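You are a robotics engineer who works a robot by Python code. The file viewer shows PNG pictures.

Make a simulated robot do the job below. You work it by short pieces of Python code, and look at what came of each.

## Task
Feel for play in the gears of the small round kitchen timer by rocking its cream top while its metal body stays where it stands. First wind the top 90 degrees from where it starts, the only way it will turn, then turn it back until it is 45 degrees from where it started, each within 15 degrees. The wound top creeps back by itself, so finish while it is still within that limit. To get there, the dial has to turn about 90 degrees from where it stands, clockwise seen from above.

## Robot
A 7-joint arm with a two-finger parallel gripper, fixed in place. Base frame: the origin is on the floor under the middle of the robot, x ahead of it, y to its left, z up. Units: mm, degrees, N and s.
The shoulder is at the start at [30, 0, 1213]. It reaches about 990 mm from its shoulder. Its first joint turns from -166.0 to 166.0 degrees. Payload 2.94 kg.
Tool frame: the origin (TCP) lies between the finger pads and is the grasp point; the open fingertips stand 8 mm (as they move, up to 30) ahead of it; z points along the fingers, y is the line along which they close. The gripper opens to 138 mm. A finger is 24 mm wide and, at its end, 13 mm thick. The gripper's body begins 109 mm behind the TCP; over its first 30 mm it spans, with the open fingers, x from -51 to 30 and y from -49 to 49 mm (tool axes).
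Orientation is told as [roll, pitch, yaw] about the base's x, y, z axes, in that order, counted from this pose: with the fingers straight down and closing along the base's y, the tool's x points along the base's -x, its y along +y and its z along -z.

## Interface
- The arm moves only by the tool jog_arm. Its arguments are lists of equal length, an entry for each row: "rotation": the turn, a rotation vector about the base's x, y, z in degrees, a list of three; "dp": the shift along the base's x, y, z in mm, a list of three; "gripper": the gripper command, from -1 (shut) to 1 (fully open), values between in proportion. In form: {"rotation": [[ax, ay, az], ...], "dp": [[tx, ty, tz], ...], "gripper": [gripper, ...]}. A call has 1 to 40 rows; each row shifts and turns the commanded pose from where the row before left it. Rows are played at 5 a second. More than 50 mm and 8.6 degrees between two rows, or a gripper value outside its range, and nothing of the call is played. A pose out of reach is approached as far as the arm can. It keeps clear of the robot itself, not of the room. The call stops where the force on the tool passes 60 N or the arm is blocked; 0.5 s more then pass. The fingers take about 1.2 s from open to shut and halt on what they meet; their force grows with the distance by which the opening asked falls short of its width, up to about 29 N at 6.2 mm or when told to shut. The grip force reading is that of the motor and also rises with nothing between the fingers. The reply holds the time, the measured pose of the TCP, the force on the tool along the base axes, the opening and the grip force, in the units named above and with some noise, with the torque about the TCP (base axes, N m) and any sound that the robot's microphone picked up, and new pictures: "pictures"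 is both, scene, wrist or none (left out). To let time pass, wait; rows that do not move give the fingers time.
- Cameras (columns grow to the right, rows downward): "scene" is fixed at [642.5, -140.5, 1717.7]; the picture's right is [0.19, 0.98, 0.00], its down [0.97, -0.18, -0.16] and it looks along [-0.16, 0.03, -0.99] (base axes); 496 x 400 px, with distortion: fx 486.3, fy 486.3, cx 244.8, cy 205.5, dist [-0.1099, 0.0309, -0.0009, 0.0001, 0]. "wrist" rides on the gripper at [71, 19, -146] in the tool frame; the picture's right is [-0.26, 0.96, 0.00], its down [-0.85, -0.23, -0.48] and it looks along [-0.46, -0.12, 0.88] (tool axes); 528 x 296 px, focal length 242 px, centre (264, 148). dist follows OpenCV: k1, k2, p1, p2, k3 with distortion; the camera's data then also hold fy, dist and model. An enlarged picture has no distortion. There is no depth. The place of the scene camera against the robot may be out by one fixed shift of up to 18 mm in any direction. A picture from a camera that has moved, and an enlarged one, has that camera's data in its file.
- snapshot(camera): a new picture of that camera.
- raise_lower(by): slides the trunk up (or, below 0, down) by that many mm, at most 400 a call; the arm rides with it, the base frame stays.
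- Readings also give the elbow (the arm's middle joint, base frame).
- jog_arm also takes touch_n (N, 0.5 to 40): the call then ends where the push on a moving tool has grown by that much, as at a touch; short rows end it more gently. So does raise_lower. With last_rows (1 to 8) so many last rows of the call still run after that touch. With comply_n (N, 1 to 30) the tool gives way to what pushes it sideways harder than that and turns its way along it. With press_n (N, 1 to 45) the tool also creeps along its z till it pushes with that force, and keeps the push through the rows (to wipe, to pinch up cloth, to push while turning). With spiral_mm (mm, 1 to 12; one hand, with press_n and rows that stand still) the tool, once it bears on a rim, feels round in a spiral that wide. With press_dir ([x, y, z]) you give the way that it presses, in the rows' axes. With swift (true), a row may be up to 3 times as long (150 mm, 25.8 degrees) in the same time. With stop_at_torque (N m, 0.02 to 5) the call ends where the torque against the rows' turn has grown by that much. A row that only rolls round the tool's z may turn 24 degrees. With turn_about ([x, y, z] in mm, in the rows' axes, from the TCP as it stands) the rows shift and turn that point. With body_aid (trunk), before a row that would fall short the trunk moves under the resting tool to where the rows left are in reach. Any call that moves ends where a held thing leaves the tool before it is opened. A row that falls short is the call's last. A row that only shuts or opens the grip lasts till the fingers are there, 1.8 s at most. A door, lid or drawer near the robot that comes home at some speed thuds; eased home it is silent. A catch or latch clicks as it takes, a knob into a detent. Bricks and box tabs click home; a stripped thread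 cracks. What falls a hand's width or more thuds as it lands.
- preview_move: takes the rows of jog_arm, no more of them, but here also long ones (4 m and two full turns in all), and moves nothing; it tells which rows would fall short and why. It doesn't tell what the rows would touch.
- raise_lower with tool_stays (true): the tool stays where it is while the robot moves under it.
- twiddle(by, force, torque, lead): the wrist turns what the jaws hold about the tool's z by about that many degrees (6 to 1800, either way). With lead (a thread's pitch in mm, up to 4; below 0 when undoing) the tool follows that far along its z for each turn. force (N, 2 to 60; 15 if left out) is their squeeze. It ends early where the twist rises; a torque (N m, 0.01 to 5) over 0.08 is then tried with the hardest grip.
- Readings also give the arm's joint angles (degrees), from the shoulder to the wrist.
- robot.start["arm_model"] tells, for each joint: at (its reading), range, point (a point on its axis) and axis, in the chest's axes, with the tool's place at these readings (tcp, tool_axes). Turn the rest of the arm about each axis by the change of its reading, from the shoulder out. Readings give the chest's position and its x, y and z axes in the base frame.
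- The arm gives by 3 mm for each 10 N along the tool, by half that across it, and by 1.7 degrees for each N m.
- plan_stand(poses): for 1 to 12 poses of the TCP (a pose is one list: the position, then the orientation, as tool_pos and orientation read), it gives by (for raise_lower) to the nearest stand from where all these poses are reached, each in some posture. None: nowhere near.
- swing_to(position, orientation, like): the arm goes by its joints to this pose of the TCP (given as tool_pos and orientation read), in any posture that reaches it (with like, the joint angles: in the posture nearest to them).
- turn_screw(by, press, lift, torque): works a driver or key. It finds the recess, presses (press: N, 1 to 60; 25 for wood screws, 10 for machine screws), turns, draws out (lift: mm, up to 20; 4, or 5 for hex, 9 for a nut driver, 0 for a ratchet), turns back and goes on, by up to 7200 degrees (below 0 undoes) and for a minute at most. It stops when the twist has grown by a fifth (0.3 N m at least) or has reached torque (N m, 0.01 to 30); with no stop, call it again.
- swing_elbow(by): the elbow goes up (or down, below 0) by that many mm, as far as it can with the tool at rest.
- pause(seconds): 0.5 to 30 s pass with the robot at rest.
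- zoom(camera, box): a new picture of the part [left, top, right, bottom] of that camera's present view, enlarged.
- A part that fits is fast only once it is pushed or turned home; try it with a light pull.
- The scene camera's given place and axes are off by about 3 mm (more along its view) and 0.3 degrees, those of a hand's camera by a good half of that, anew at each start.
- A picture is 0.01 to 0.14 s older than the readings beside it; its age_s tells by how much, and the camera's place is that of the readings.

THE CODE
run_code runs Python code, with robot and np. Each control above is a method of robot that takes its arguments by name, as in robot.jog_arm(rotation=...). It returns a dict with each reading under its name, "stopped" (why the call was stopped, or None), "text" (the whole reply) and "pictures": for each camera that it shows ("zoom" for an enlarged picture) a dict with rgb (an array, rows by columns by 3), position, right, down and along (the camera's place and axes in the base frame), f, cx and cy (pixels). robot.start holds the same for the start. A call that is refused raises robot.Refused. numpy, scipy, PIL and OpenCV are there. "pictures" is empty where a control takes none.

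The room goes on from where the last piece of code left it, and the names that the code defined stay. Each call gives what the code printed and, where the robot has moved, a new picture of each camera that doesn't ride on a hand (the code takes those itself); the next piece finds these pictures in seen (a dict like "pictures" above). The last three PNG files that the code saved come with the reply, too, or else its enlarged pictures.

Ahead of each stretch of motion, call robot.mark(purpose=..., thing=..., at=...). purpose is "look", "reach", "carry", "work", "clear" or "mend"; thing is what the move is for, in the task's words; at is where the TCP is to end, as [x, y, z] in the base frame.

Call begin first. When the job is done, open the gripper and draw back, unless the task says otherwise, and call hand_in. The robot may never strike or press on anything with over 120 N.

Request:
begin()

```text
The code runs in /workdir/runs/start0.
t: 0.0
tool_pos: [372.6, -184.8, 1171.7]
orientation: [0.0, 0.0, 0.0]
contact_force: [0.6, 0.1, 0.1]
wrist_torque: [-0.01, 0.02, 0.02]
opening: 137.8
grasp_force: 0.1
joint angles: [29.8, 4.2, 1.5, 112.4, -0.1, 63.4, -28.2]
elbow: [81.9, -28.5, 1570.4]
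trunk travel left (down, up): [-433.0, 20.0]
chest position: [0.1, -0.7, 1212.1]
chest axes: [[1.0, -0.0002, 0.0], [0.0002, 1.0, 0.0], [0.0, 0.0, 1.0]]
at 0 s; pictures: scene
```

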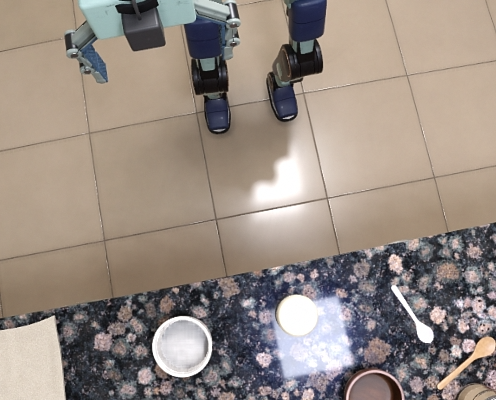

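```python
from PIL import Image
print({k:(v if k!='pictures' else None) for k,v in robot.start.items()})
z=robot.zoom(camera='scene',box=[257,275,337,355])
print(z['text'])
p=z['pictures']['zoom']; print({k:v for k,v in p.items() if k!='rgb'}, p['rgb'].shape)
Image.fromarray(p['rgb']).save('z0.png')
z0=p
w=robot.snapshot(camera='wrist')
p=w['pictures']['wrist']; print({k:v for k,v in p.items() if k!='rgb'})
Image.fromarray(p['rgb']).resize((1056,592)).save('w0.png')
w0=p
s=robot.snapshot(camera='scene')['pictures']['scene']
s0=s
Image.fromarray(s['rgb']).resize((992,800)).save('s0.png')
```

```text
{'stopped': None, 'text': 't: 0.0\ntool_pos: [372.6, -184.8, 1171.7]\norientation: [0.0, 0.0, 0.0]\ncontact_force: [0.6, 0.1, 0.1]\nwrist_torque: [-0.01, 0.02, 0.02]\nopening: 137.8\ngrasp_force: 0.1\njoint angles: [29.8, 4.2, 1.5, 112.4, -0.1, 63.4, -28.2]\nelbow: [81.9, -28.5, 1570.4]\ntrunk travel left (down, up): [-433.0, 20.0]\nchest position: [0.1, -0.7, 1212.1]\nchest axes: [[1.0, -0.0002, 0.0], [0.0002, 1.0, 0.0], [0.0, 0.0, 1.0]]', 't': 0.0, 'tool_pos': [372.6, -184.8, 1171.7], 'orientation': [0.0, 0.0, 0.0], 'contact_force': [0.6, 0.1, 0.1], 'wrist_torque': [-0.01, 0.02, 0.02], 'opening': 137.8, 'grasp_force': 0.1, 'joint angles': [29.8, 4.2, 1.5, 112.4, -0.1, 63.4, -28.2], 'elbow': [81.9, -28.5, 1570.4], 'trunk travel left (down, up)': [-433.0, 20.0], 'chest position': [0.1, -0.7, 1212.1], 'chest axes': [[1.0, -0.0002, 0.0], [0.0002, 1.0, 0.0], [0.0, 0.0, 1.0]], 'pictures': None, 'arm_model': {'at': [29.8, 4.2, 1.49, 112.39, -0.13, 63.42, -28.25], 'range': [[-164.0, 164.0], [-84.0, 118.0], [-147.0, 147.0], [2.0, 147.0], [-164.0, 164.0], [-115.0, 115.0], [-172.0, 172.0]], 'point': [[30.0, 0.0, -140.0], [30.0, 0.0, 0.0], [36.9, -3.9, 107.7], [82.9, -29.3, 356.5], [184.6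, -84.0, 337.0], [372.1, -184.8, 230.5], [372.1, -184.8, 160.5]], 'axis': [[0.0, 0.0, -1.0], [0.497, 0.8678, 0.0], [0.0636, -0.0364, 0.9973], [0.4743, 0.8804, 0.0019], [0.7877, -0.4234, -0.4475], [0.4734, 0.8808, 0.0], [-0.0001, 0.0, -1.0]], 'slides': [False, False, False, False, False, False, False], 'tcp': [372.1, -184.8, -41.5], 'tool_axes': [[-1.0, 0.0002, 0.0001], [0.0002, 1.0, 0.0], [-0.0001, 0.0, -1.0]]}}
4.80 times; it has an f, cx and cy of its own
{'position': array([ 642.5, -140.5, 1717.7]), 'right': array([0.1861, 0.9825, 0.    ]), 'down': array([ 0.9697, -0.1836, -0.161 ]), 'along': array([-0.1582,  0.03  , -0.9869]), 'f': 2335.0, 'cx': -6.1, 'cy': -334.6, 'age_s': 0.072} (394, 496, 3)
{'position': array([ 301.2, -164.8, 1316.3]), 'right': array([ 0.2613,  0.9653, -0.0015]), 'down': array([ 0.8492, -0.2292,  0.4757]), 'along': array([ 0.4588, -0.1257, -0.8796]), 'f': 242.3, 'cx': 264.0, 'cy': 148.0, 'age_s': 0.05}
at 0 s; pictures: z0.png, w0.png, s0.png
```

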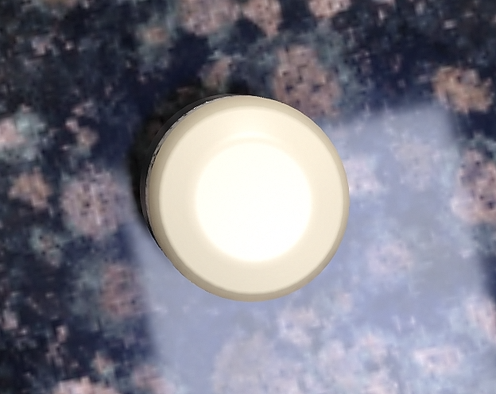

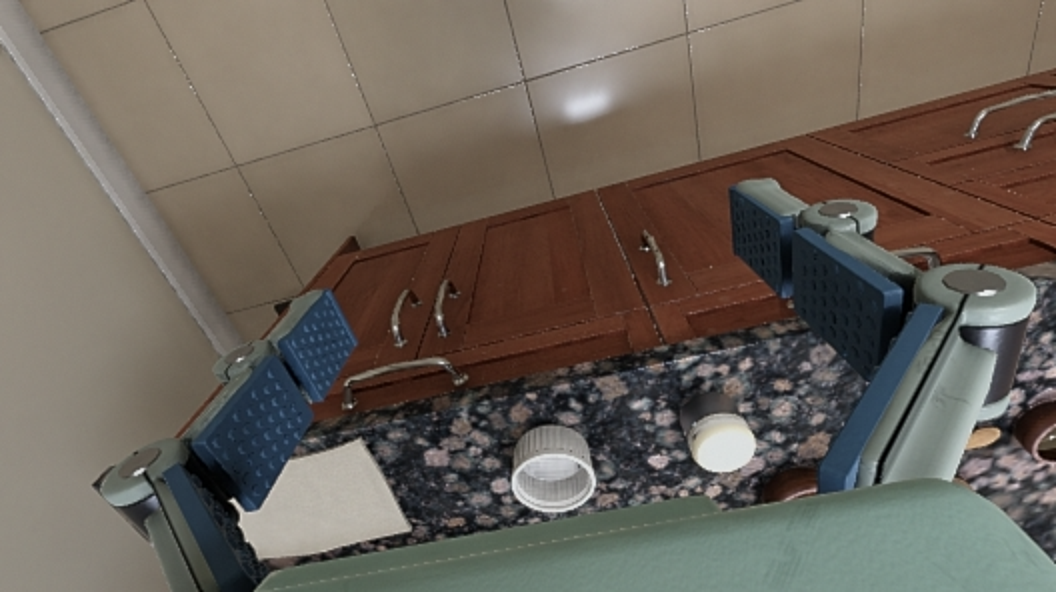

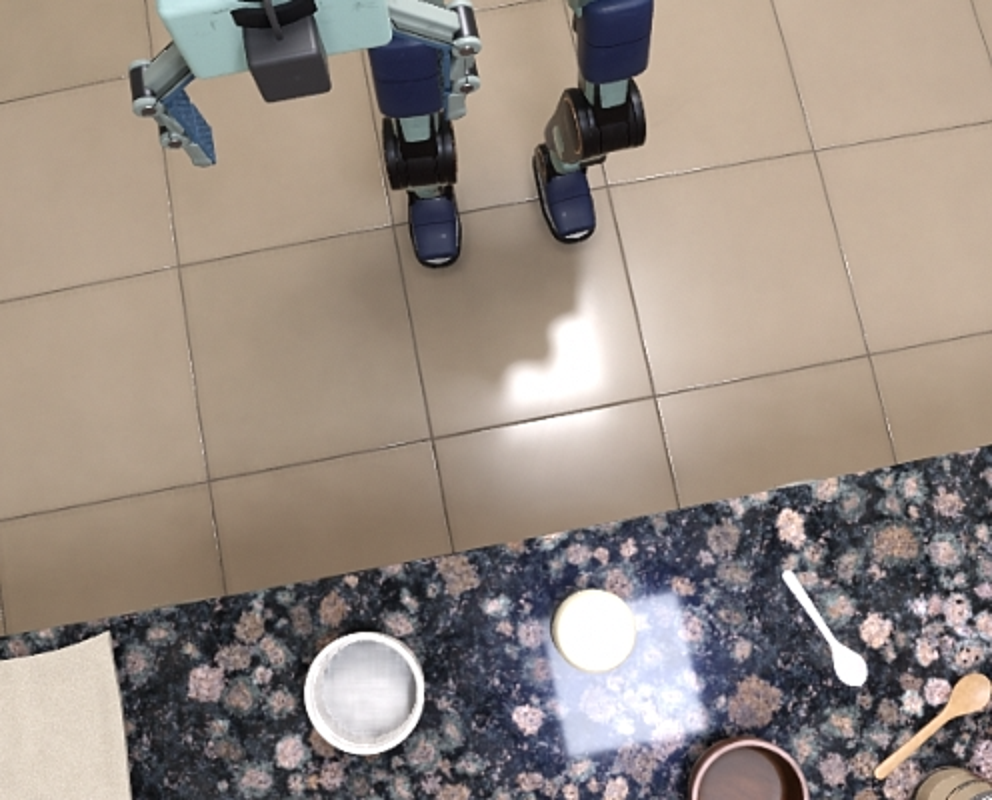

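```python
z=robot.zoom(camera='wrist',box=[318,190,402,242])
p=z['pictures']['zoom']; print(z['text'],{k:v for k,v in p.items() if k!='rgb'}, p['rgb'].shape)
wz0=p
Image.fromarray(p['rgb']).resize((p['rgb'].shape[1]*2,p['rgb'].shape[0]*2),Image.BICUBIC).save('wz0.png')
def ray(p,u,v):
    d=p['along']+p['right']*(u-p['cx'])/p['f']+p['down']*(v-p['cy'])/p['f']
    return np.array(p['position']),d/np.linalg.norm(d)
def tri(rs):
    A=np.zeros((3,3));b=np.zeros(3)
    for o,d in rs:
        M=np.eye(3)-np.outer(d,d);A+=M;b+=M@o
    x=np.linalg.solve(A,b)
    return x,[np.linalg.norm(np.cross(x-o,d)) for o,d in rs]
def proj(p,X):
    X=np.atleast_2d(X)-p['position']
    z=X@p['along']
    return np.c_[p['cx']+p['f']*(X@p['right'])/z,p['cy']+p['f']*(X@p['down'])/z]
print(tri([ray(z0,251,201),ray(w0,362,223.5)]))
```

```text
5.69 times; it has an f, cx and cy of its own {'position': array([ 301.2, -164.8, 1316.3]), 'right': array([ 0.2613,  0.9653, -0.0015]), 'down': array([ 0.8492, -0.2292,  0.4757]), 'along': array([ 0.4588, -0.1257, -0.8796]), 'f': 1379.3, 'cx': -282.5, 'cy': -239.1, 'age_s': 0.05} (296, 528, 3)
(array([705.33517714, -69.95583806, 959.46443909]), [np.float64(0.6064484566286373), np.float64(0.6064484566286661)])
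at 0 s; pictures: wz0.png
```

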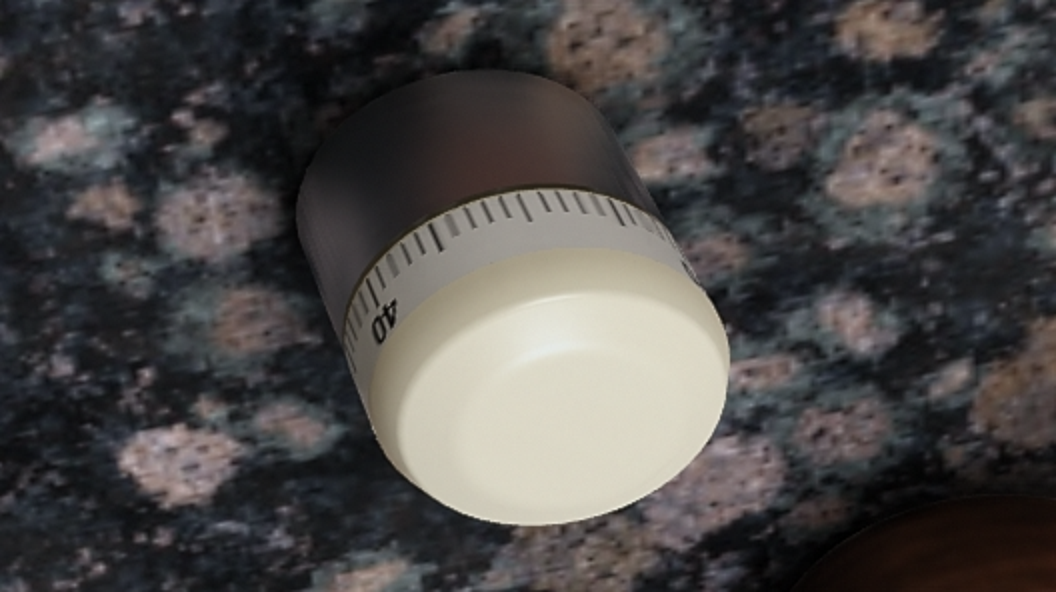

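```python
from scipy.optimize import least_squares
import cv2
arcs={'bot':[(305,165),(330,128),(370,98),(420,78),(480,70),(530,74),(575,92),(605,118)],
'lo':[(345,320),(360,282),(395,243),(440,213),(490,194),(540,187),(590,191),(635,205),(665,228)],
'hi':[(370,400),(380,355),(410,312),(450,281),(500,258),(560,247),(620,250),(670,267),(705,295)],
'ch':[(398,430),(420,370),(470,325),(530,298),(590,289),(650,297),(700,330),(716,370)],
'top':[(458,430),(480,385),(530,355),(580,346),(630,355),(662,395),(640,450),(560,488),(490,475)]}
def hit(p,u,v,z):
    o,d=ray(p,u,v); return o+d*(z-o[2])/d[2]
def res(x):
    cx,cy,R,zb,zl,zh,zc,Rc,Rt=x
    out=[]
    for k,zz,r in (('bot',zb,R),('lo',zl,R),('hi',zh,R),('ch',zc,Rc),('top',960,Rt)):
        for u,v in arcs[k]:
            h=hit(wz0,u/2,v/2,zz); out.append(np.hypot(h[0]-cx,h[1]-cy)-r)
    for u,v in [(298,225),(320,290),(345,352),(615,135),(645,185),(690,262)]:
        o,d=ray(wz0,u/2,v/2); n=np.array([-d[1],d[0]]);n/=np.linalg.norm(n)
        out.append(abs(n@(np.array([cx,cy])-o[:2]))-R)
    return out
r=least_squares(res,[705,-70,32,900,930,945,955,28,20]); print(r.x.round(1),np.round(r.fun,1))
for u,v in [(152,200),(349,200),(250,96),(250,301)]:
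    print(hit(z0,u,v,950))
# fingers in the scene picture
zf=robot.zoom(camera='scene',box=[50,0,260,110])['pictures']['zoom']
im=zf['rgb'].copy()
for X in ([372.6,-184.8-69,1171.7],[372.6,-184.8+69,1171.7],[372.6+12,-184.8-69,1163.7],[372.6-12,-184.8-69,1163.7]):
    q=proj(zf,X)[0]; cv2.circle(im,(int(q[0]),int(q[1])),2,(255,0,0),-1)
Image.fromarray(im).resize((992,int(im.shape[0]*2))).save('zf.png')
print(robot.plan_stand(poses=[[705,-70,945,0,0,a] for a in (45,0,-45)]))
print(robot.plan_stand(poses=[[705,-70,945,0,0,a] for a in (0,-45,-90)]))
```

```text
[714.2 -69.2  31.5 902.2 935.5 950.6 957.6  28.1  17.6] [ 0.4  0.7  0.4 -0.1 -0.7 -0.5 -0.3 -0.   0.1  0.  -0.3 -0.1  0.1  0.1
  0.   0.4  0.2 -0.3 -0.3 -0.1  0.   0.2  0.   0.   0.1  0.3  0.2 -0.3
 -0.4 -0.1  0.2  0.5  0.2 -0.4  0.8  0.4 -0.2 -0.4 -0.2 -0.3 -0.3  0.2
  0.1 -0.6 -0.  -0.2 -0.1  0.3  0.6]
[699.8015924  -99.64004095 950.        ]
[711.57544634 -37.48092491 950.        ]
[673.48824012 -62.03651404 950.        ]
[736.47259628 -75.11825091 950.        ]
{'stopped': None, 'text': 'by: None', 'by': None, 'pictures': {}}
{'stopped': None, 'text': 'by: None', 'by': None, 'pictures': {}}
at 0 s; pictures: scene, zf.png
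```

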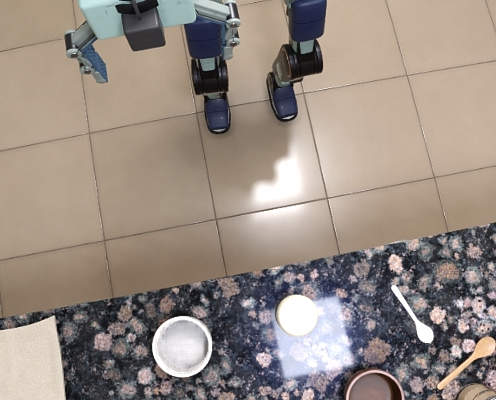

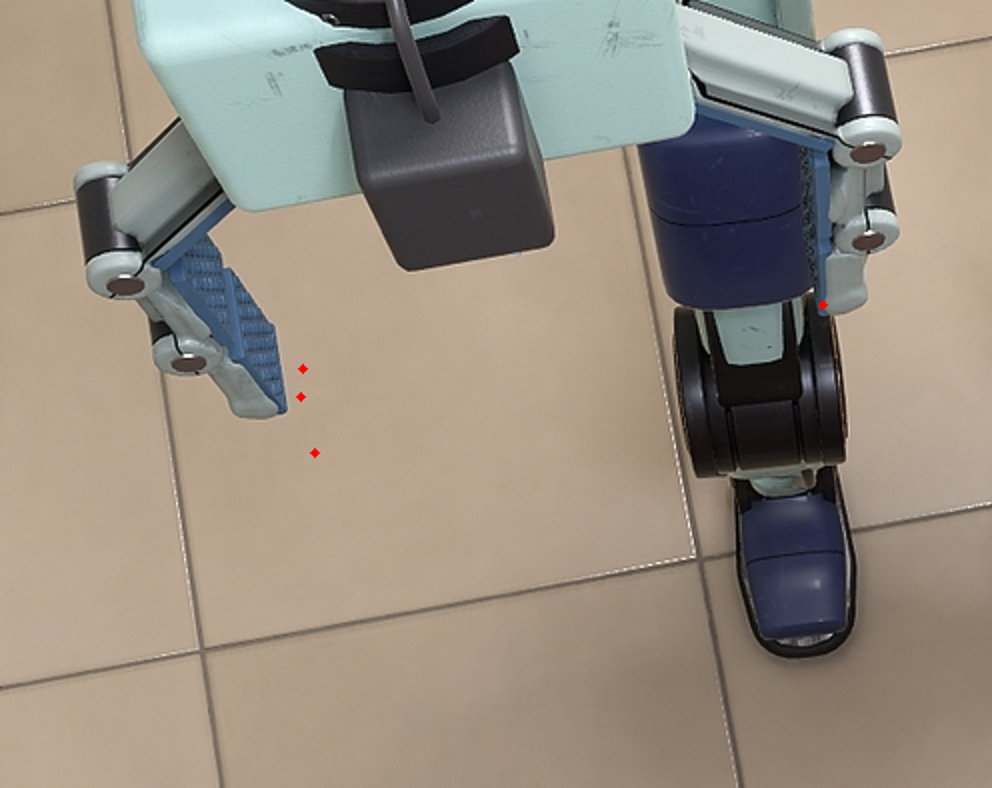

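```python
for yaw in (0,45,-45,90,-90):
    print(yaw,robot.preview_move(rotation=[[0,0,yaw],[0,0,0]],dp=[[712-372.6,-70+184.8,1020-1171.7],[0,0,-60]],gripper=[1,1])['text'])
for z in (945,960,1000):
  for x in (650,680,700,712):
    print(z,x,robot.plan_stand(poses=[[x,-70,z,0,0,0]])['text'])
```

```text
0 every row is in reach
45 every row is in reach
-45 every row is in reach
90 every row is in reach
-90 every row is in reach
945 650 by: 0.0
945 680 by: 0.0
945 700 by: 0.0
945 712 by: None
960 650 by: 0.0
960 680 by: 0.0
960 700 by: 0.0
960 712 by: None
1000 650 by: 0.0
1000 680 by: 0.0
1000 700 by: 0.0
1000 712 by: None
at 0 s; pictures: scene
```

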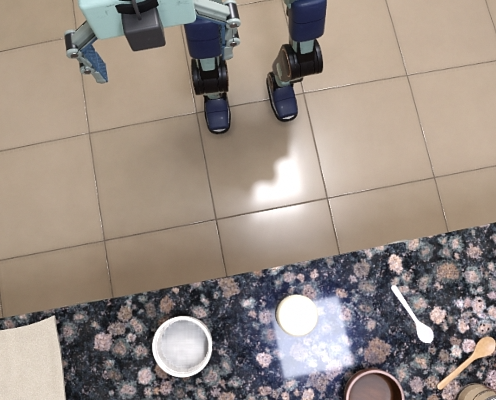

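```python
def cyl_hit(p,u,v,c,R):
    o,d=ray(p,u,v); oc=o[:2]-np.array(c[:2]); a=d[:2]@d[:2]; b=oc@d[:2]; cc=oc@oc-R*R
    t=(-b-np.sqrt(max(b*b-a*cc,0)))/a; h=o+t*d
    return np.degrees(np.arctan2(h[1]-c[1],h[0]-c[0]))%360,h[2]
for n,(u,v) in {'40':(373,292),'35':(436,237),'30':(526,207),'25':(617,212),'20':(688,268)}.items():
    print(n,np.round(cyl_hit(wz0,u/2,v/2,r.x[:2],r.x[2]),1))
print(robot.preview_move(rotation=[[0,0,-72],[0,0,0],[0,0,-95],[0,0,48],[0,0,0]],dp=[[712-372.6,-69+184.8,1030-1171.7],[0,0,-68],[0,0,0],[0,0,0],[0,0,70]],gripper=[0.25]*5)['text'])
```

```text
40 [235.1 940.2]
35 [205.3 940.2]
30 [175.  940.1]
25 [144.1 939.7]
20 [114.7 944. ]
every row is in reach
at 0 s; pictures: scene
```

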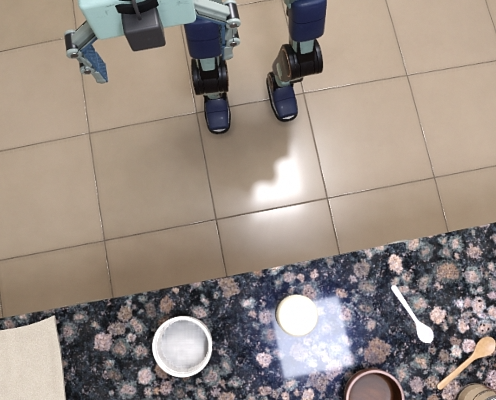

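```python
def prof(n):
    s=(1-np.cos(np.pi*np.arange(n+1)/n))/2
    return np.diff(s),s[1:]
def g_of(mm): return mm/138*2-1
cur=np.array(robot.start['tool_pos']); tgt=np.array([712,-69,1022.])
robot.mark(purpose='reach',thing='cream top of the kitchen timer',at=tgt.tolist())
ds,ss=prof(16)
a=robot.jog_arm(rotation=[[0,0,-72*d] for d in ds],dp=[((tgt-cur)*d).tolist() for d in ds],gripper=[1+(g_of(86)-1)*min(1,(i+1)/10) for i in range(16)],pictures='both')
print(a['text'])
w1=robot.snapshot(camera='wrist')['pictures']['wrist']
Image.fromarray(w1['rgb']).resize((1056,592),Image.BICUBIC).save('w1.png')
q=proj(w1,[712,-69,940])[0];print(q)
wz1=robot.zoom(camera='wrist',box=[int(q[0]-88),int(q[1]-50),int(q[0]+88),int(q[1]+50)])['pictures']['zoom']
def save2(p,n,k=2): Image.fromarray(p['rgb']).resize((p['rgb'].shape[1]*k,p['rgb'].shape[0]*k),Image.BICUBIC).save(n)
save2(wz1,'wz1.png')
```

```text
t: 3.7
tool_pos: [710.4, -68.1, 1023.0]
orientation: [-0.2, 0.0, -72.0]
contact_force: [0.7, 0.3, -0.2]
wrist_torque: [-0.03, -0.01, 0.02]
opening: 85.5
grasp_force: 0.1
joint angles: [3.6, 63.2, -6.1, 40.8, 5.5, 76.4, 64.4]
elbow: [366.6, -24.4, 1343.2]
joints allow a turn about the tool's z of: [120.0, -250.0]
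trunk travel left (down, up): [-433.0, 20.0]
chest position: [0.1, -0.7, 1212.1]
chest axes: [[1.0, 0.0, 0.0], [0.0, 1.0, 0.0], [0.0, 0.0, 1.0]]
[264.87376738 102.97233125]
at 4 s; pictures: scene, w1.png, wz1.png
```

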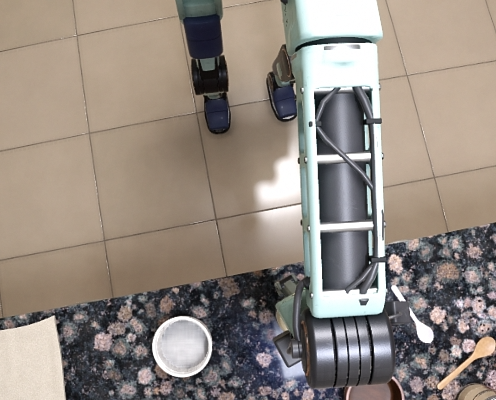

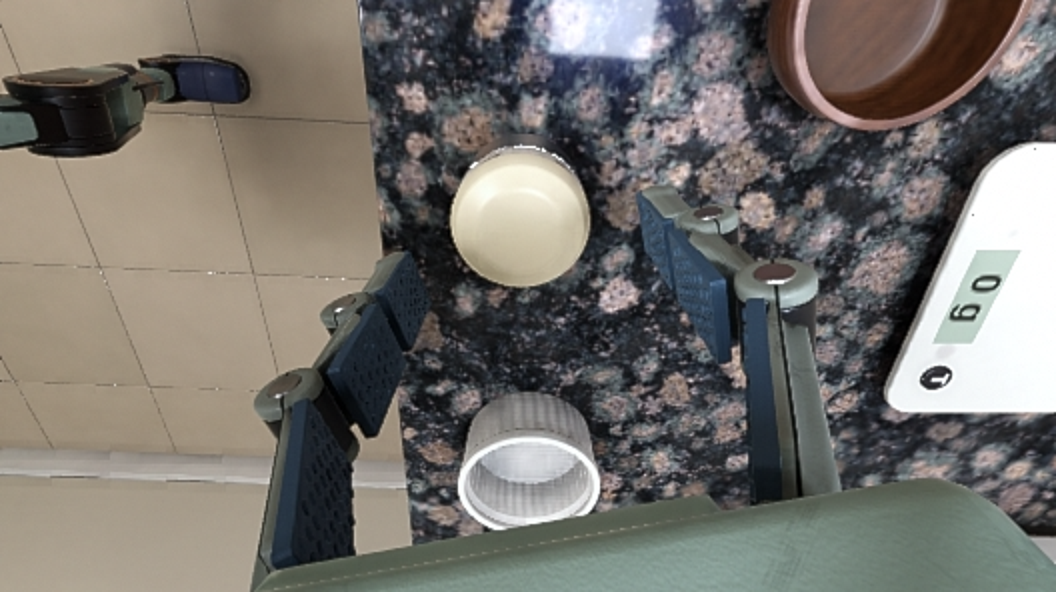

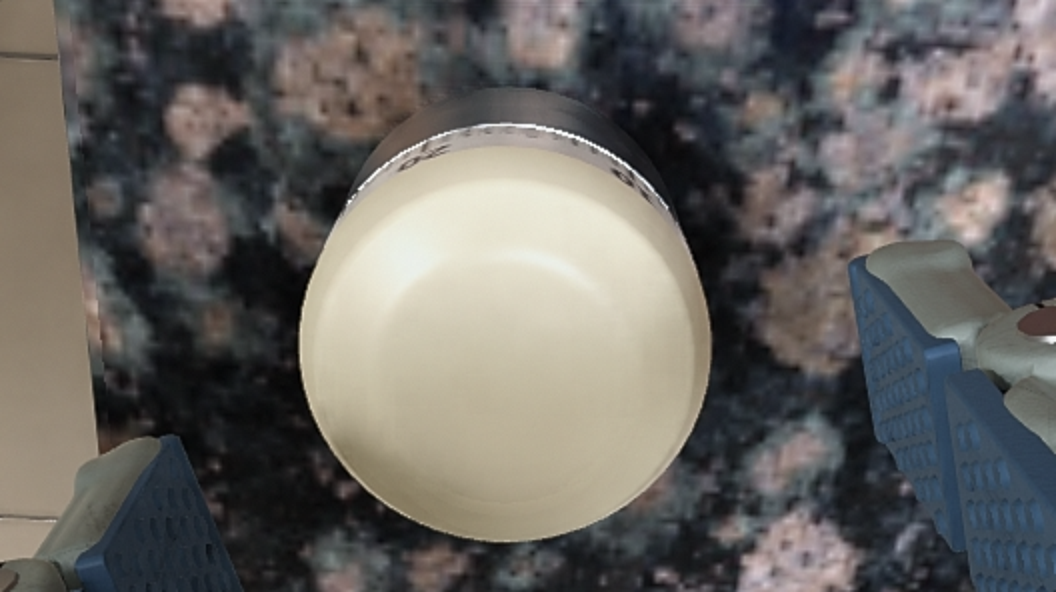

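```python
from scipy.spatial.transform import Rotation as Rot
arcs1={'bot':[(440,101),(470,91),(505,87),(545,91),(580,103)],
'lo':[(350,200),(380,168),(420,143),(460,129),(510,124),(560,132),(600,149),(640,177),(668,208)],
'hi':[(300,340),(308,285),(330,235),(400,172),(450,152),(505,146),(560,153),(610,175),(690,255),(706,300),(711,345)],
'ch':[(400,212),(450,185),(505,177),(560,185),(620,218),(690,345)]}
def res2(x):
    cx,cy,R,zb,zl,zh,zc,Rc=x
    out=[]
    for p,A in ((wz0,arcs),(wz1,arcs1)):
      for k,zz,rr in (('bot',zb,R),('lo',zl,R),('hi',zh,R),('ch',zc,Rc)):
        for u,v in A[k]:
            h=hit(p,u/2,v/2,zz); out.append(np.hypot(h[0]-cx,h[1]-cy)-rr)
    for u,v in [(298,225),(320,290),(345,352),(615,135),(645,185),(690,262)]:
        o,d=ray(wz0,u/2,v/2); n=np.array([-d[1],d[0]]);n/=np.linalg.norm(n)
        out.append(abs(n@(np.array([cx,cy])-o[:2]))-R)
    return out
r2=least_squares(res2,r.x[:8]); print(r2.x.round(1),np.round(r2.fun,1))
def toolR(o): return Rot.from_euler('xyz',o,degrees=True).as_matrix()@np.diag([-1,1,-1])
Rt=toolR(a['orientation']); tp=np.array(a['tool_pos'])
print('cam in tool',Rt.T@(wz1['position']-tp))
for (u,v),y in (((850,262),42.75),((877,440),42.75),((178,436),-42.75),((927,350),42.75)):
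    o,d=ray(wz1,u/2,v/2); o=Rt.T@(o-tp); d=Rt.T@d
    print((o+d*(y-o[1])/d[1]).round(1))
Rt0=toolR([0,0,0]); tp0=np.array(robot.start['tool_pos'])
for (u,v),y in (((728,188),68.9),((733,252),68.9),((331,290),-68.9),((357,343),-68.9)):
    o,d=ray(w0,u/2,v/2); o=Rt0.T@(o-tp0); d=Rt0.T@d
    print('open',(o+d*(y-o[1])/d[1]).round(1))
for (u,v),y in (((637,194),42.75),((646,253),42.75),((411,252),-42.75),((432,300),-42.75)):
    o,d=ray(w1,u/2,v/2); o=Rt.T@(o-tp); d=Rt.T@d
    print('w1',(o+d*(y-o[1])/d[1]).round(1))
def overlay(p,x,name):
    im=cv2.resize(p['rgb'],None,fx=2,fy=2,interpolation=cv2.INTER_CUBIC)
    cx,cy,R,zb,zl,zh,zc,Rc=x
    t=np.radians(np.arange(0,360,6))
    for zz,rr in ((zb,R),(zl,R),(zh,R),(zc,Rc)):
        for q in proj(p,np.c_[cx+rr*np.cos(t),cy+rr*np.sin(t),np.full_like(t,zz)])*2:
            cv2.circle(im,(int(round(q[0])),int(round(q[1]))),1,(255,0,0),-1)
    Image.fromarray(im).save(name)
overlay(wz0,r2.x,'o0.png');overlay(wz1,r2.x,'o1.png')
```

```text
[707.5 -71.   31.  909.  941.7 956.6 963.6  27.7] [ 0.3  0.6  0.4 -0.  -0.5 -0.2 -0.1  0.2 -0.  -0.1 -0.3 -0.1  0.1  0.2
  0.2  0.6  0.5 -0.5 -0.4 -0.1  0.1  0.3  0.2  0.3  0.4  0.5 -0.  -0.4
 -0.4  0.   0.3  0.6  0.3 -0.3 -0.6 -0.6 -0.6 -0.6 -0.5 -0.1 -0.2 -0.3
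 -0.4 -0.3 -0.3 -0.3 -0.   0.3  0.6  0.3  0.2 -0.3 -0.4 -0.5 -0.3 -0.3
  0.6  0.8  1.1 -0.7 -0.1  0.   0.1 -0.   0.5 -0.8 -0.2 -0.3  0.2  0.5
  0.8]
cam in tool [  70.38987948   19.73508772 -145.36977395]
[15.7 42.8 13.1]
[-7.9 42.8 15.5]
[ 11.5 -42.8  25.5]
[ 18.7  42.8 -23.8]
open [14.4 68.9  4.4]
open [-7.9 68.9  4.2]
open [ 12.4 -68.9   8.1]
open [-10.3 -68.9   7. ]
w1 [15.1 42.8 13.1]
w1 [-8.  42.8 15.4]
w1 [ 10.8 -42.8  26.4]
w1 [-11.6 -42.8  27.3]
at 4 s; pictures: o0.png, o1.png
```

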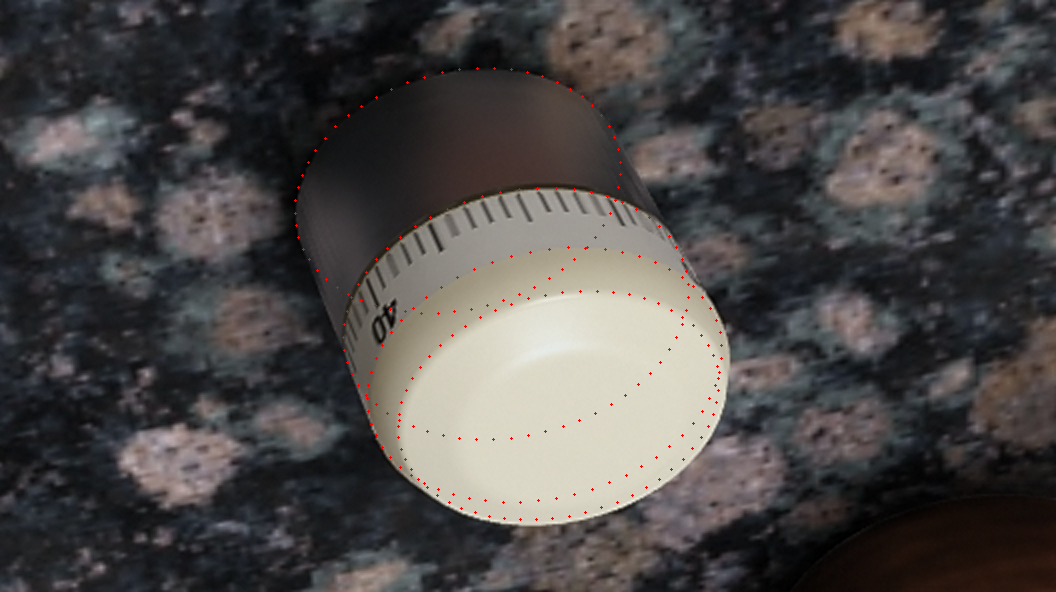

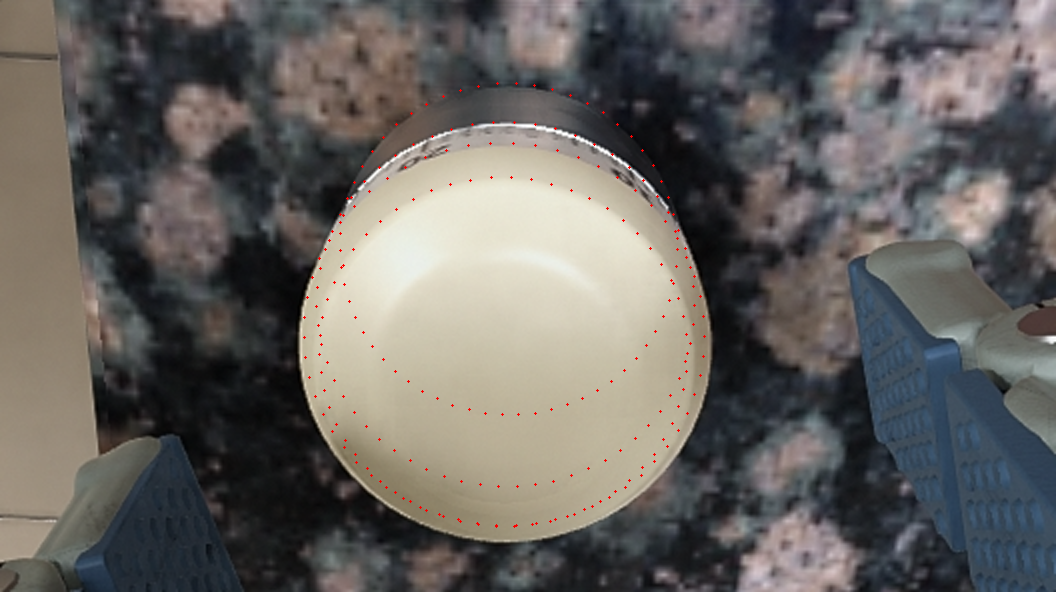

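```python
tgt=np.array([707,-72,971.5]); cur=np.array(a['tool_pos'])
robot.mark(purpose='reach',thing='cream top of the kitchen timer',at=tgt.tolist())
ds,ss=prof(7)
a=robot.jog_arm(rotation=[[0,0,0]]*7,dp=[((tgt-cur)*d).tolist() for d in ds],gripper=[g_of(86)]*7)
print(a['text'])
w2=robot.snapshot(camera='wrist')['pictures']['wrist']; save2(w2,'w2.png')
q=proj(w2,[707,-72,945])[0];print(q)
BOX=[int(q[0]-110),int(q[1]-62),int(q[0]+110),int(q[1]+62)]
wz2=robot.zoom(camera='wrist',box=BOX)['pictures']['zoom']; save2(wz2,'wz2.png'); overlay(wz2,r2.x,'o2.png')
```

```text
t: 5.5
tool_pos: [708.8, -72.2, 970.6]
orientation: [-0.1, 0.0, -72.0]
contact_force: [0.5, 1.0, 0.1]
wrist_torque: [0.01, 0.01, -0.03]
opening: 85.5
grasp_force: 0.0
joint angles: [3.8, 65.7, -6.0, 44.5, 5.8, 70.1, 63.7]
elbow: [371.5, -27.7, 1329.9]
joints allow a turn about the tool's z of: [120.0, -250.0]
trunk travel left (down, up): [-433.0, 20.0]
chest position: [0.2, -0.7, 1212.1]
chest axes: [[1.0, 0.0, -0.0001], [0.0, 1.0, 0.0], [0.0001, 0.0, 1.0]]
[260.95767854 126.05939152]
at 6 s; pictures: scene, w2.png, wz2.png, o2.png
```

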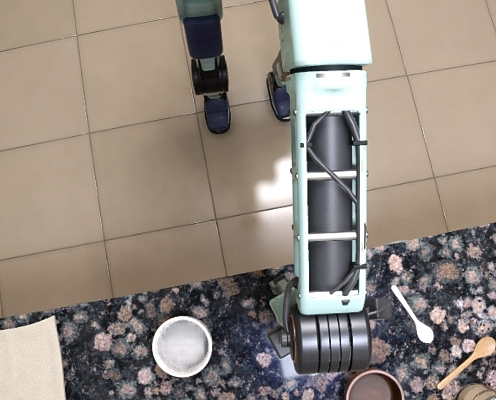

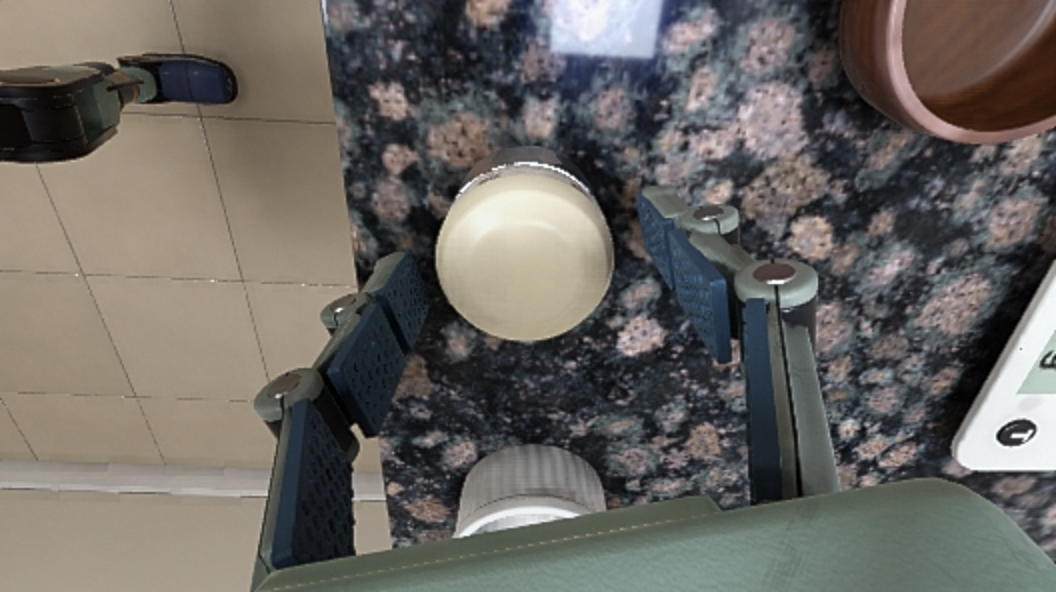

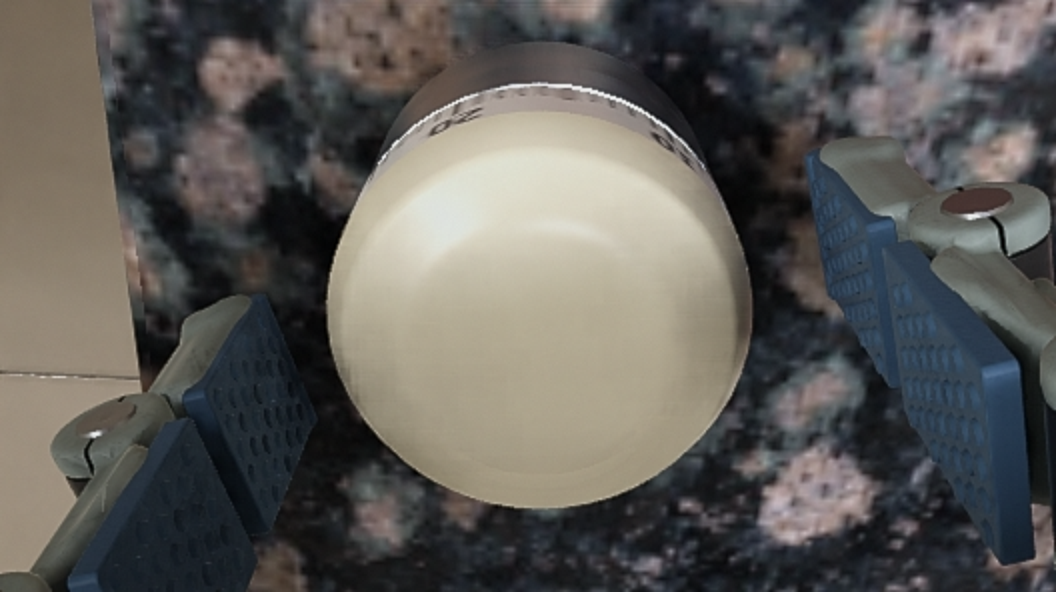

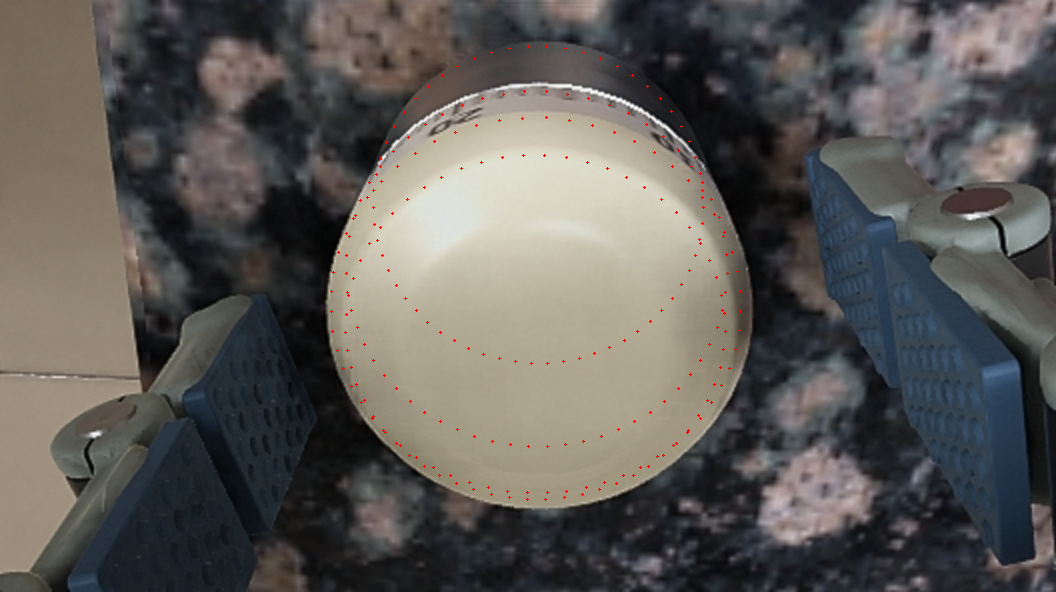

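```python
arcs2={'bot':[(460,60),(500,46),(545,41),(590,47),(630,65)],
'lo':[(380,163),(410,130),(450,104),(495,89),(540,84),(590,90),(635,108),(675,137),(702,167)],
'hi':[(327,305),(334,255),(355,205),(440,138),(490,117),(540,111),(590,117),(640,138),(728,212),(746,260),(753,312)],
'ch':[(440,179),(490,153),(540,146),(590,152),(650,185),(732,312)]}
def res3(x):
    cx,cy,R,zb,zl,zh,zc,Rc=x
    out=list(res2(x))
    for k,zz,rr in (('bot',zb,R),('lo',zl,R),('hi',zh,R),('ch',zc,Rc)):
        for u,v in arcs2[k]:
            h=hit(wz2,u/2,v/2,zz); out.append(np.hypot(h[0]-cx,h[1]-cy)-rr)
    return out
r3=least_squares(res3,r2.x); print(r3.x.round(1))
for R in (31,31.5,32):
    def f(x):
        out=[]
        for k,zz in (('lo',x[2]),('hi',x[2]+15)):
            for u,v in arcs2[k]:
                h=hit(wz2,u/2,v/2,zz); out.append(np.hypot(h[0]-x[0],h[1]-x[1])-R)
        return out
    rr=least_squares(f,[707,-71,942]); 
    print(R,rr.x.round(1),np.std(rr.fun).round(2),(toolR(a['orientation']).T@(rr.x-np.array(a['tool_pos']))).round(1))
print(toolR(a['orientation']).T@(wz2['position']-np.array(a['tool_pos'])))
zz=robot.zoom(camera='wrist',box=[218,66,306,116])['pictures']['zoom']; wzs0=zz; save2(zz,'wzs0.png')
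```

```text
[707.9 -70.8  31.3 909.  941.6 956.7 963.3  27.8]
31 [708.1 -68.7 947.6] 0.2 [ 3.5  0.4 23. ]
31.5 [708.1 -69.8 945.1] 0.21 [ 2.5  0.1 25.5]
32 [708.2 -70.9 942.7] 0.22 [ 1.4 -0.2 27.9]
[  71.40033884   19.7903158  -145.93476287]
at 6 s; pictures: wzs0.png
```

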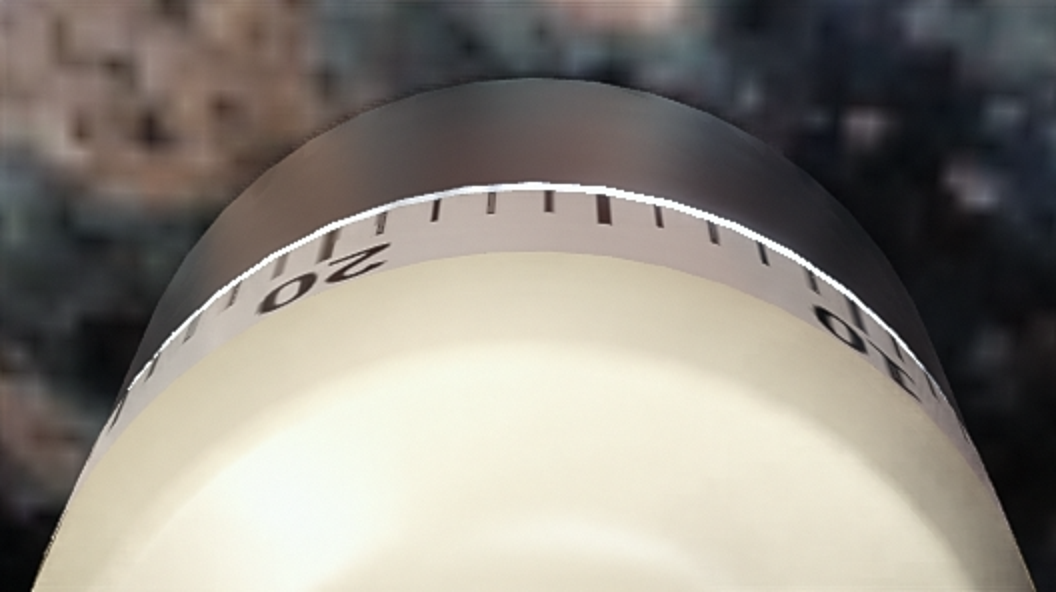

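```python
robot.mark(purpose='reach',thing='cream top of the kitchen timer',at=[707.6,-72.2,972.5])
a=robot.jog_arm(rotation=[[0,0,0]]*6,dp=[[-0.6,0.1,1],[-0.5,0.1,1]]+[[0,0,0]]*4,gripper=[g_of(x) for x in (77,69,63,57,50,50)])
print(a['text'])
wz3=robot.zoom(camera='wrist',box=BOX)['pictures']['zoom']; save2(wz3,'wz3.png')
wzs3=robot.zoom(camera='wrist',box=[218,66,306,116])['pictures']['zoom']; save2(wzs3,'wzs3.png')
```

```text
t: 7.6
tool_pos: [706.1, -72.8, 972.7]
orientation: [0.1, 0.0, -72.1]
contact_force: [-0.2, 0.6, 0.4]
mean force: [0.39, 0.04, 0.89]
wrist_torque: [0.02, 0.0, 0.0]
opening: 61.6
grasp_force: 27.6
joint angles: [3.8, 65.2, -6.0, 45.1, 5.7, 70.0, 63.7]
elbow: [371.4, -27.2, 1332.4]
joints allow a turn about the tool's z of: [120.0, -250.0]
trunk travel left (down, up): [-433.0, 20.0]
chest position: [0.1, -0.7, 1212.1]
chest axes: [[1.0, 0.0, 0.0], [0.0, 1.0, 0.0], [0.0, 0.0, 1.0]]
at 8 s; pictures: scene, wz3.png, wzs3.png
```

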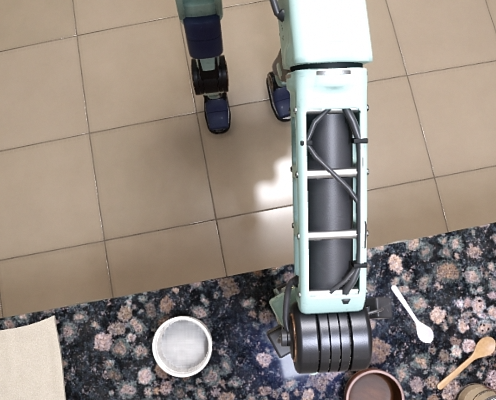

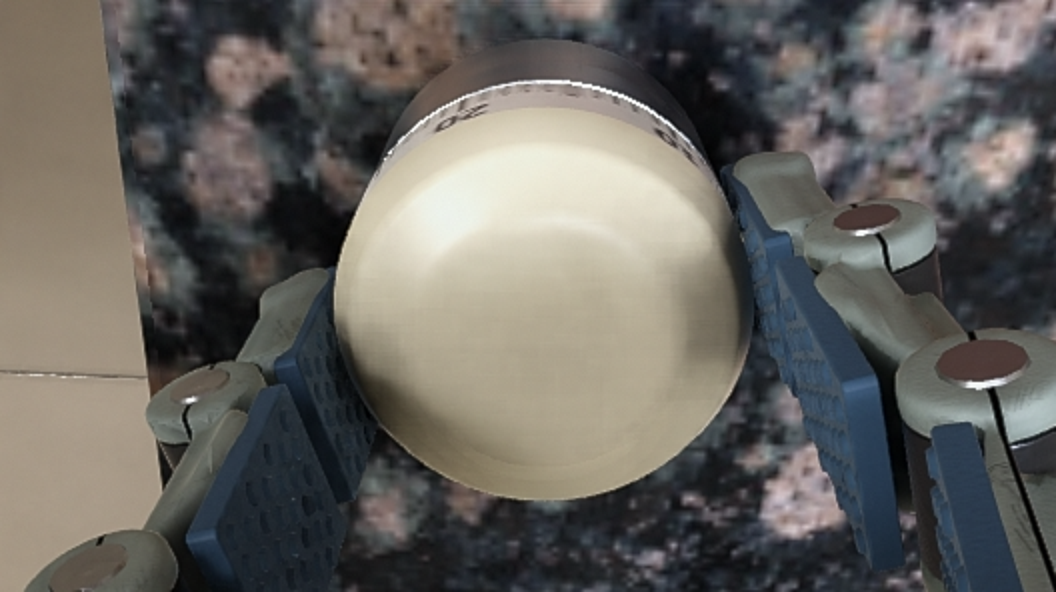

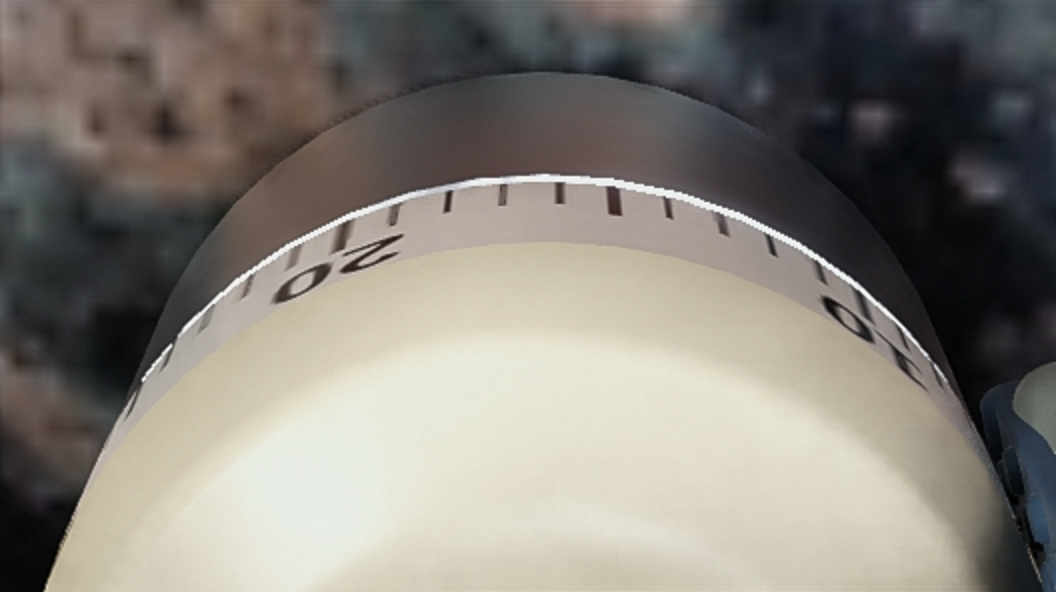

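```python
robot.mark(purpose='work',thing='cream top of the kitchen timer',at=[706.5,-72.6,968.5])
G=g_of(50)
a=robot.jog_arm(rotation=[[0,0,0]]*4,dp=[[0,0,0]]*4,gripper=[G]*4,press_n=14)
print(a['text'])
wz4=robot.zoom(camera='wrist',box=BOX)['pictures']['zoom']; save2(wz4,'wz4.png')
wzs4=robot.zoom(camera='wrist',box=[218,66,306,116])['pictures']['zoom']; save2(wzs4,'wzs4.png')
```

```text
t: 8.6
tool_pos: [706.0, -72.8, 972.7]
orientation: [0.1, 0.0, -72.1]
contact_force: [0.1, -0.5, 14.5]
mean force: [-0.18, -0.08, 11.68]
wrist_torque: [0.04, 0.2, 0.01]
opening: 61.6
grasp_force: 27.1
joint angles: [3.8, 65.6, -6.1, 44.4, 5.8, 70.2, 63.7]
elbow: [371.3, -24.8, 1332.4]
joints allow a turn about the tool's z of: [120.0, -250.0]
trunk travel left (down, up): [-433.0, 20.0]
chest position: [-1.8, 0.3, 1212.8]
chest axes: [[1.0, 0.0, 0.0017], [0.0, 1.0, -0.0002], [-0.0017, 0.0002, 1.0]]
at 9 s; pictures: scene, wz4.png, wzs4.png
```

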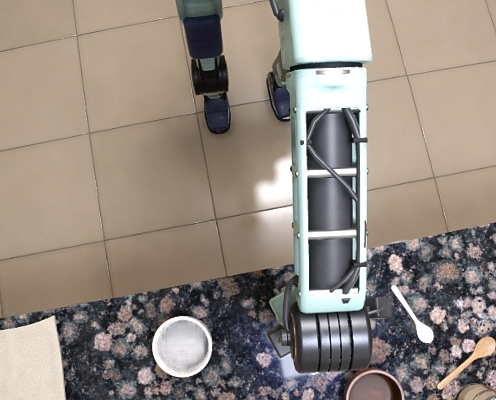

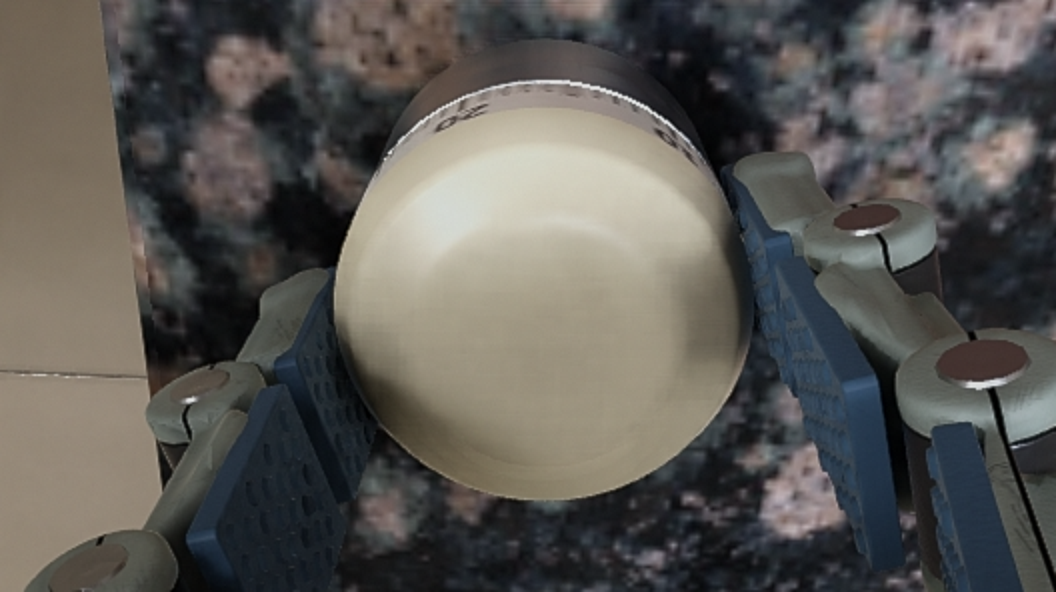

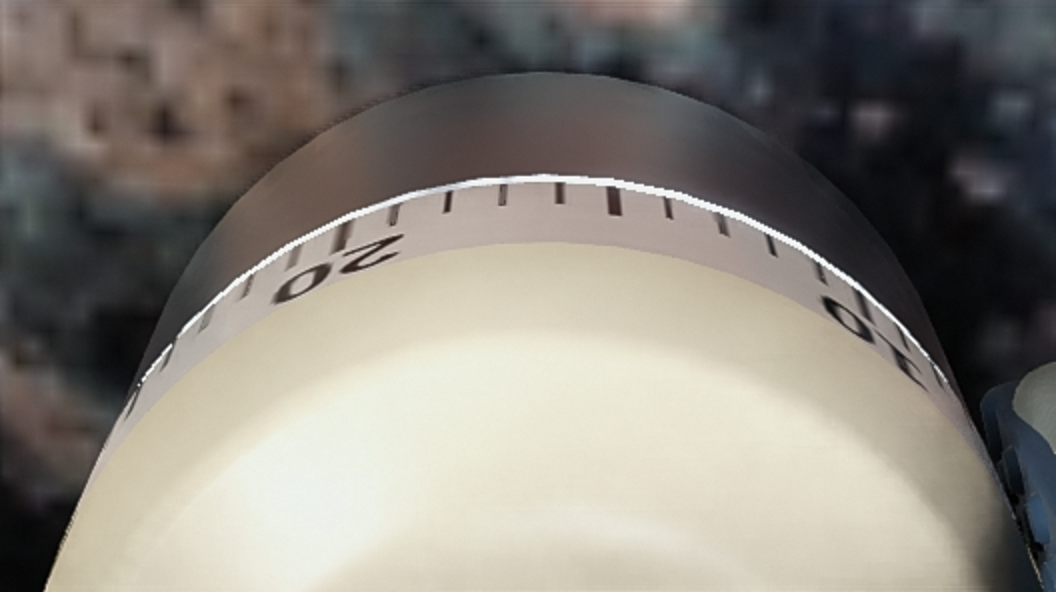

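```python
robot.mark(purpose='work',thing='cream top of the kitchen timer',at=[706,-72.8,972.7])
ds,ss=prof(18)
a=robot.jog_arm(rotation=[[0,0,-90.5*d] for d in ds],dp=[[0,0,0]]*18,gripper=[G]*18,press_n=14,stop_at_torque=0.5)
print(a['text'])
wz5=robot.zoom(camera='wrist',box=BOX)['pictures']['zoom']
wzs5=robot.zoom(camera='wrist',box=[218,66,306,116])['pictures']['zoom']; save2(wz5,'wz5.png'); save2(wzs5,'wzs5.png')
```

```text
t: 12.6
tool_pos: [706.7, -72.1, 972.2]
orientation: [-0.1, 0.4, -162.6]
contact_force: [-3.9, 2.7, 13.1]
wrist_torque: [-0.11, -0.05, 0.02]
opening: 61.6
grasp_force: 27.4
joint angles: [-1.8, 66.4, -21.3, 45.3, 20.8, 71.0, 148.3]
elbow: [372.8, -3.3, 1328.5]
joints allow a turn about the tool's z of: [30.0, -340.0]
trunk travel left (down, up): [-433.0, 20.0]
chest position: [-1.9, 0.4, 1212.7]
chest axes: [[1.0, 0.0, 0.0019], [0.0, 1.0, -0.0004], [-0.0019, 0.0004, 1.0]]
at 13 s; pictures: scene, wz5.png, wzs5.png
```

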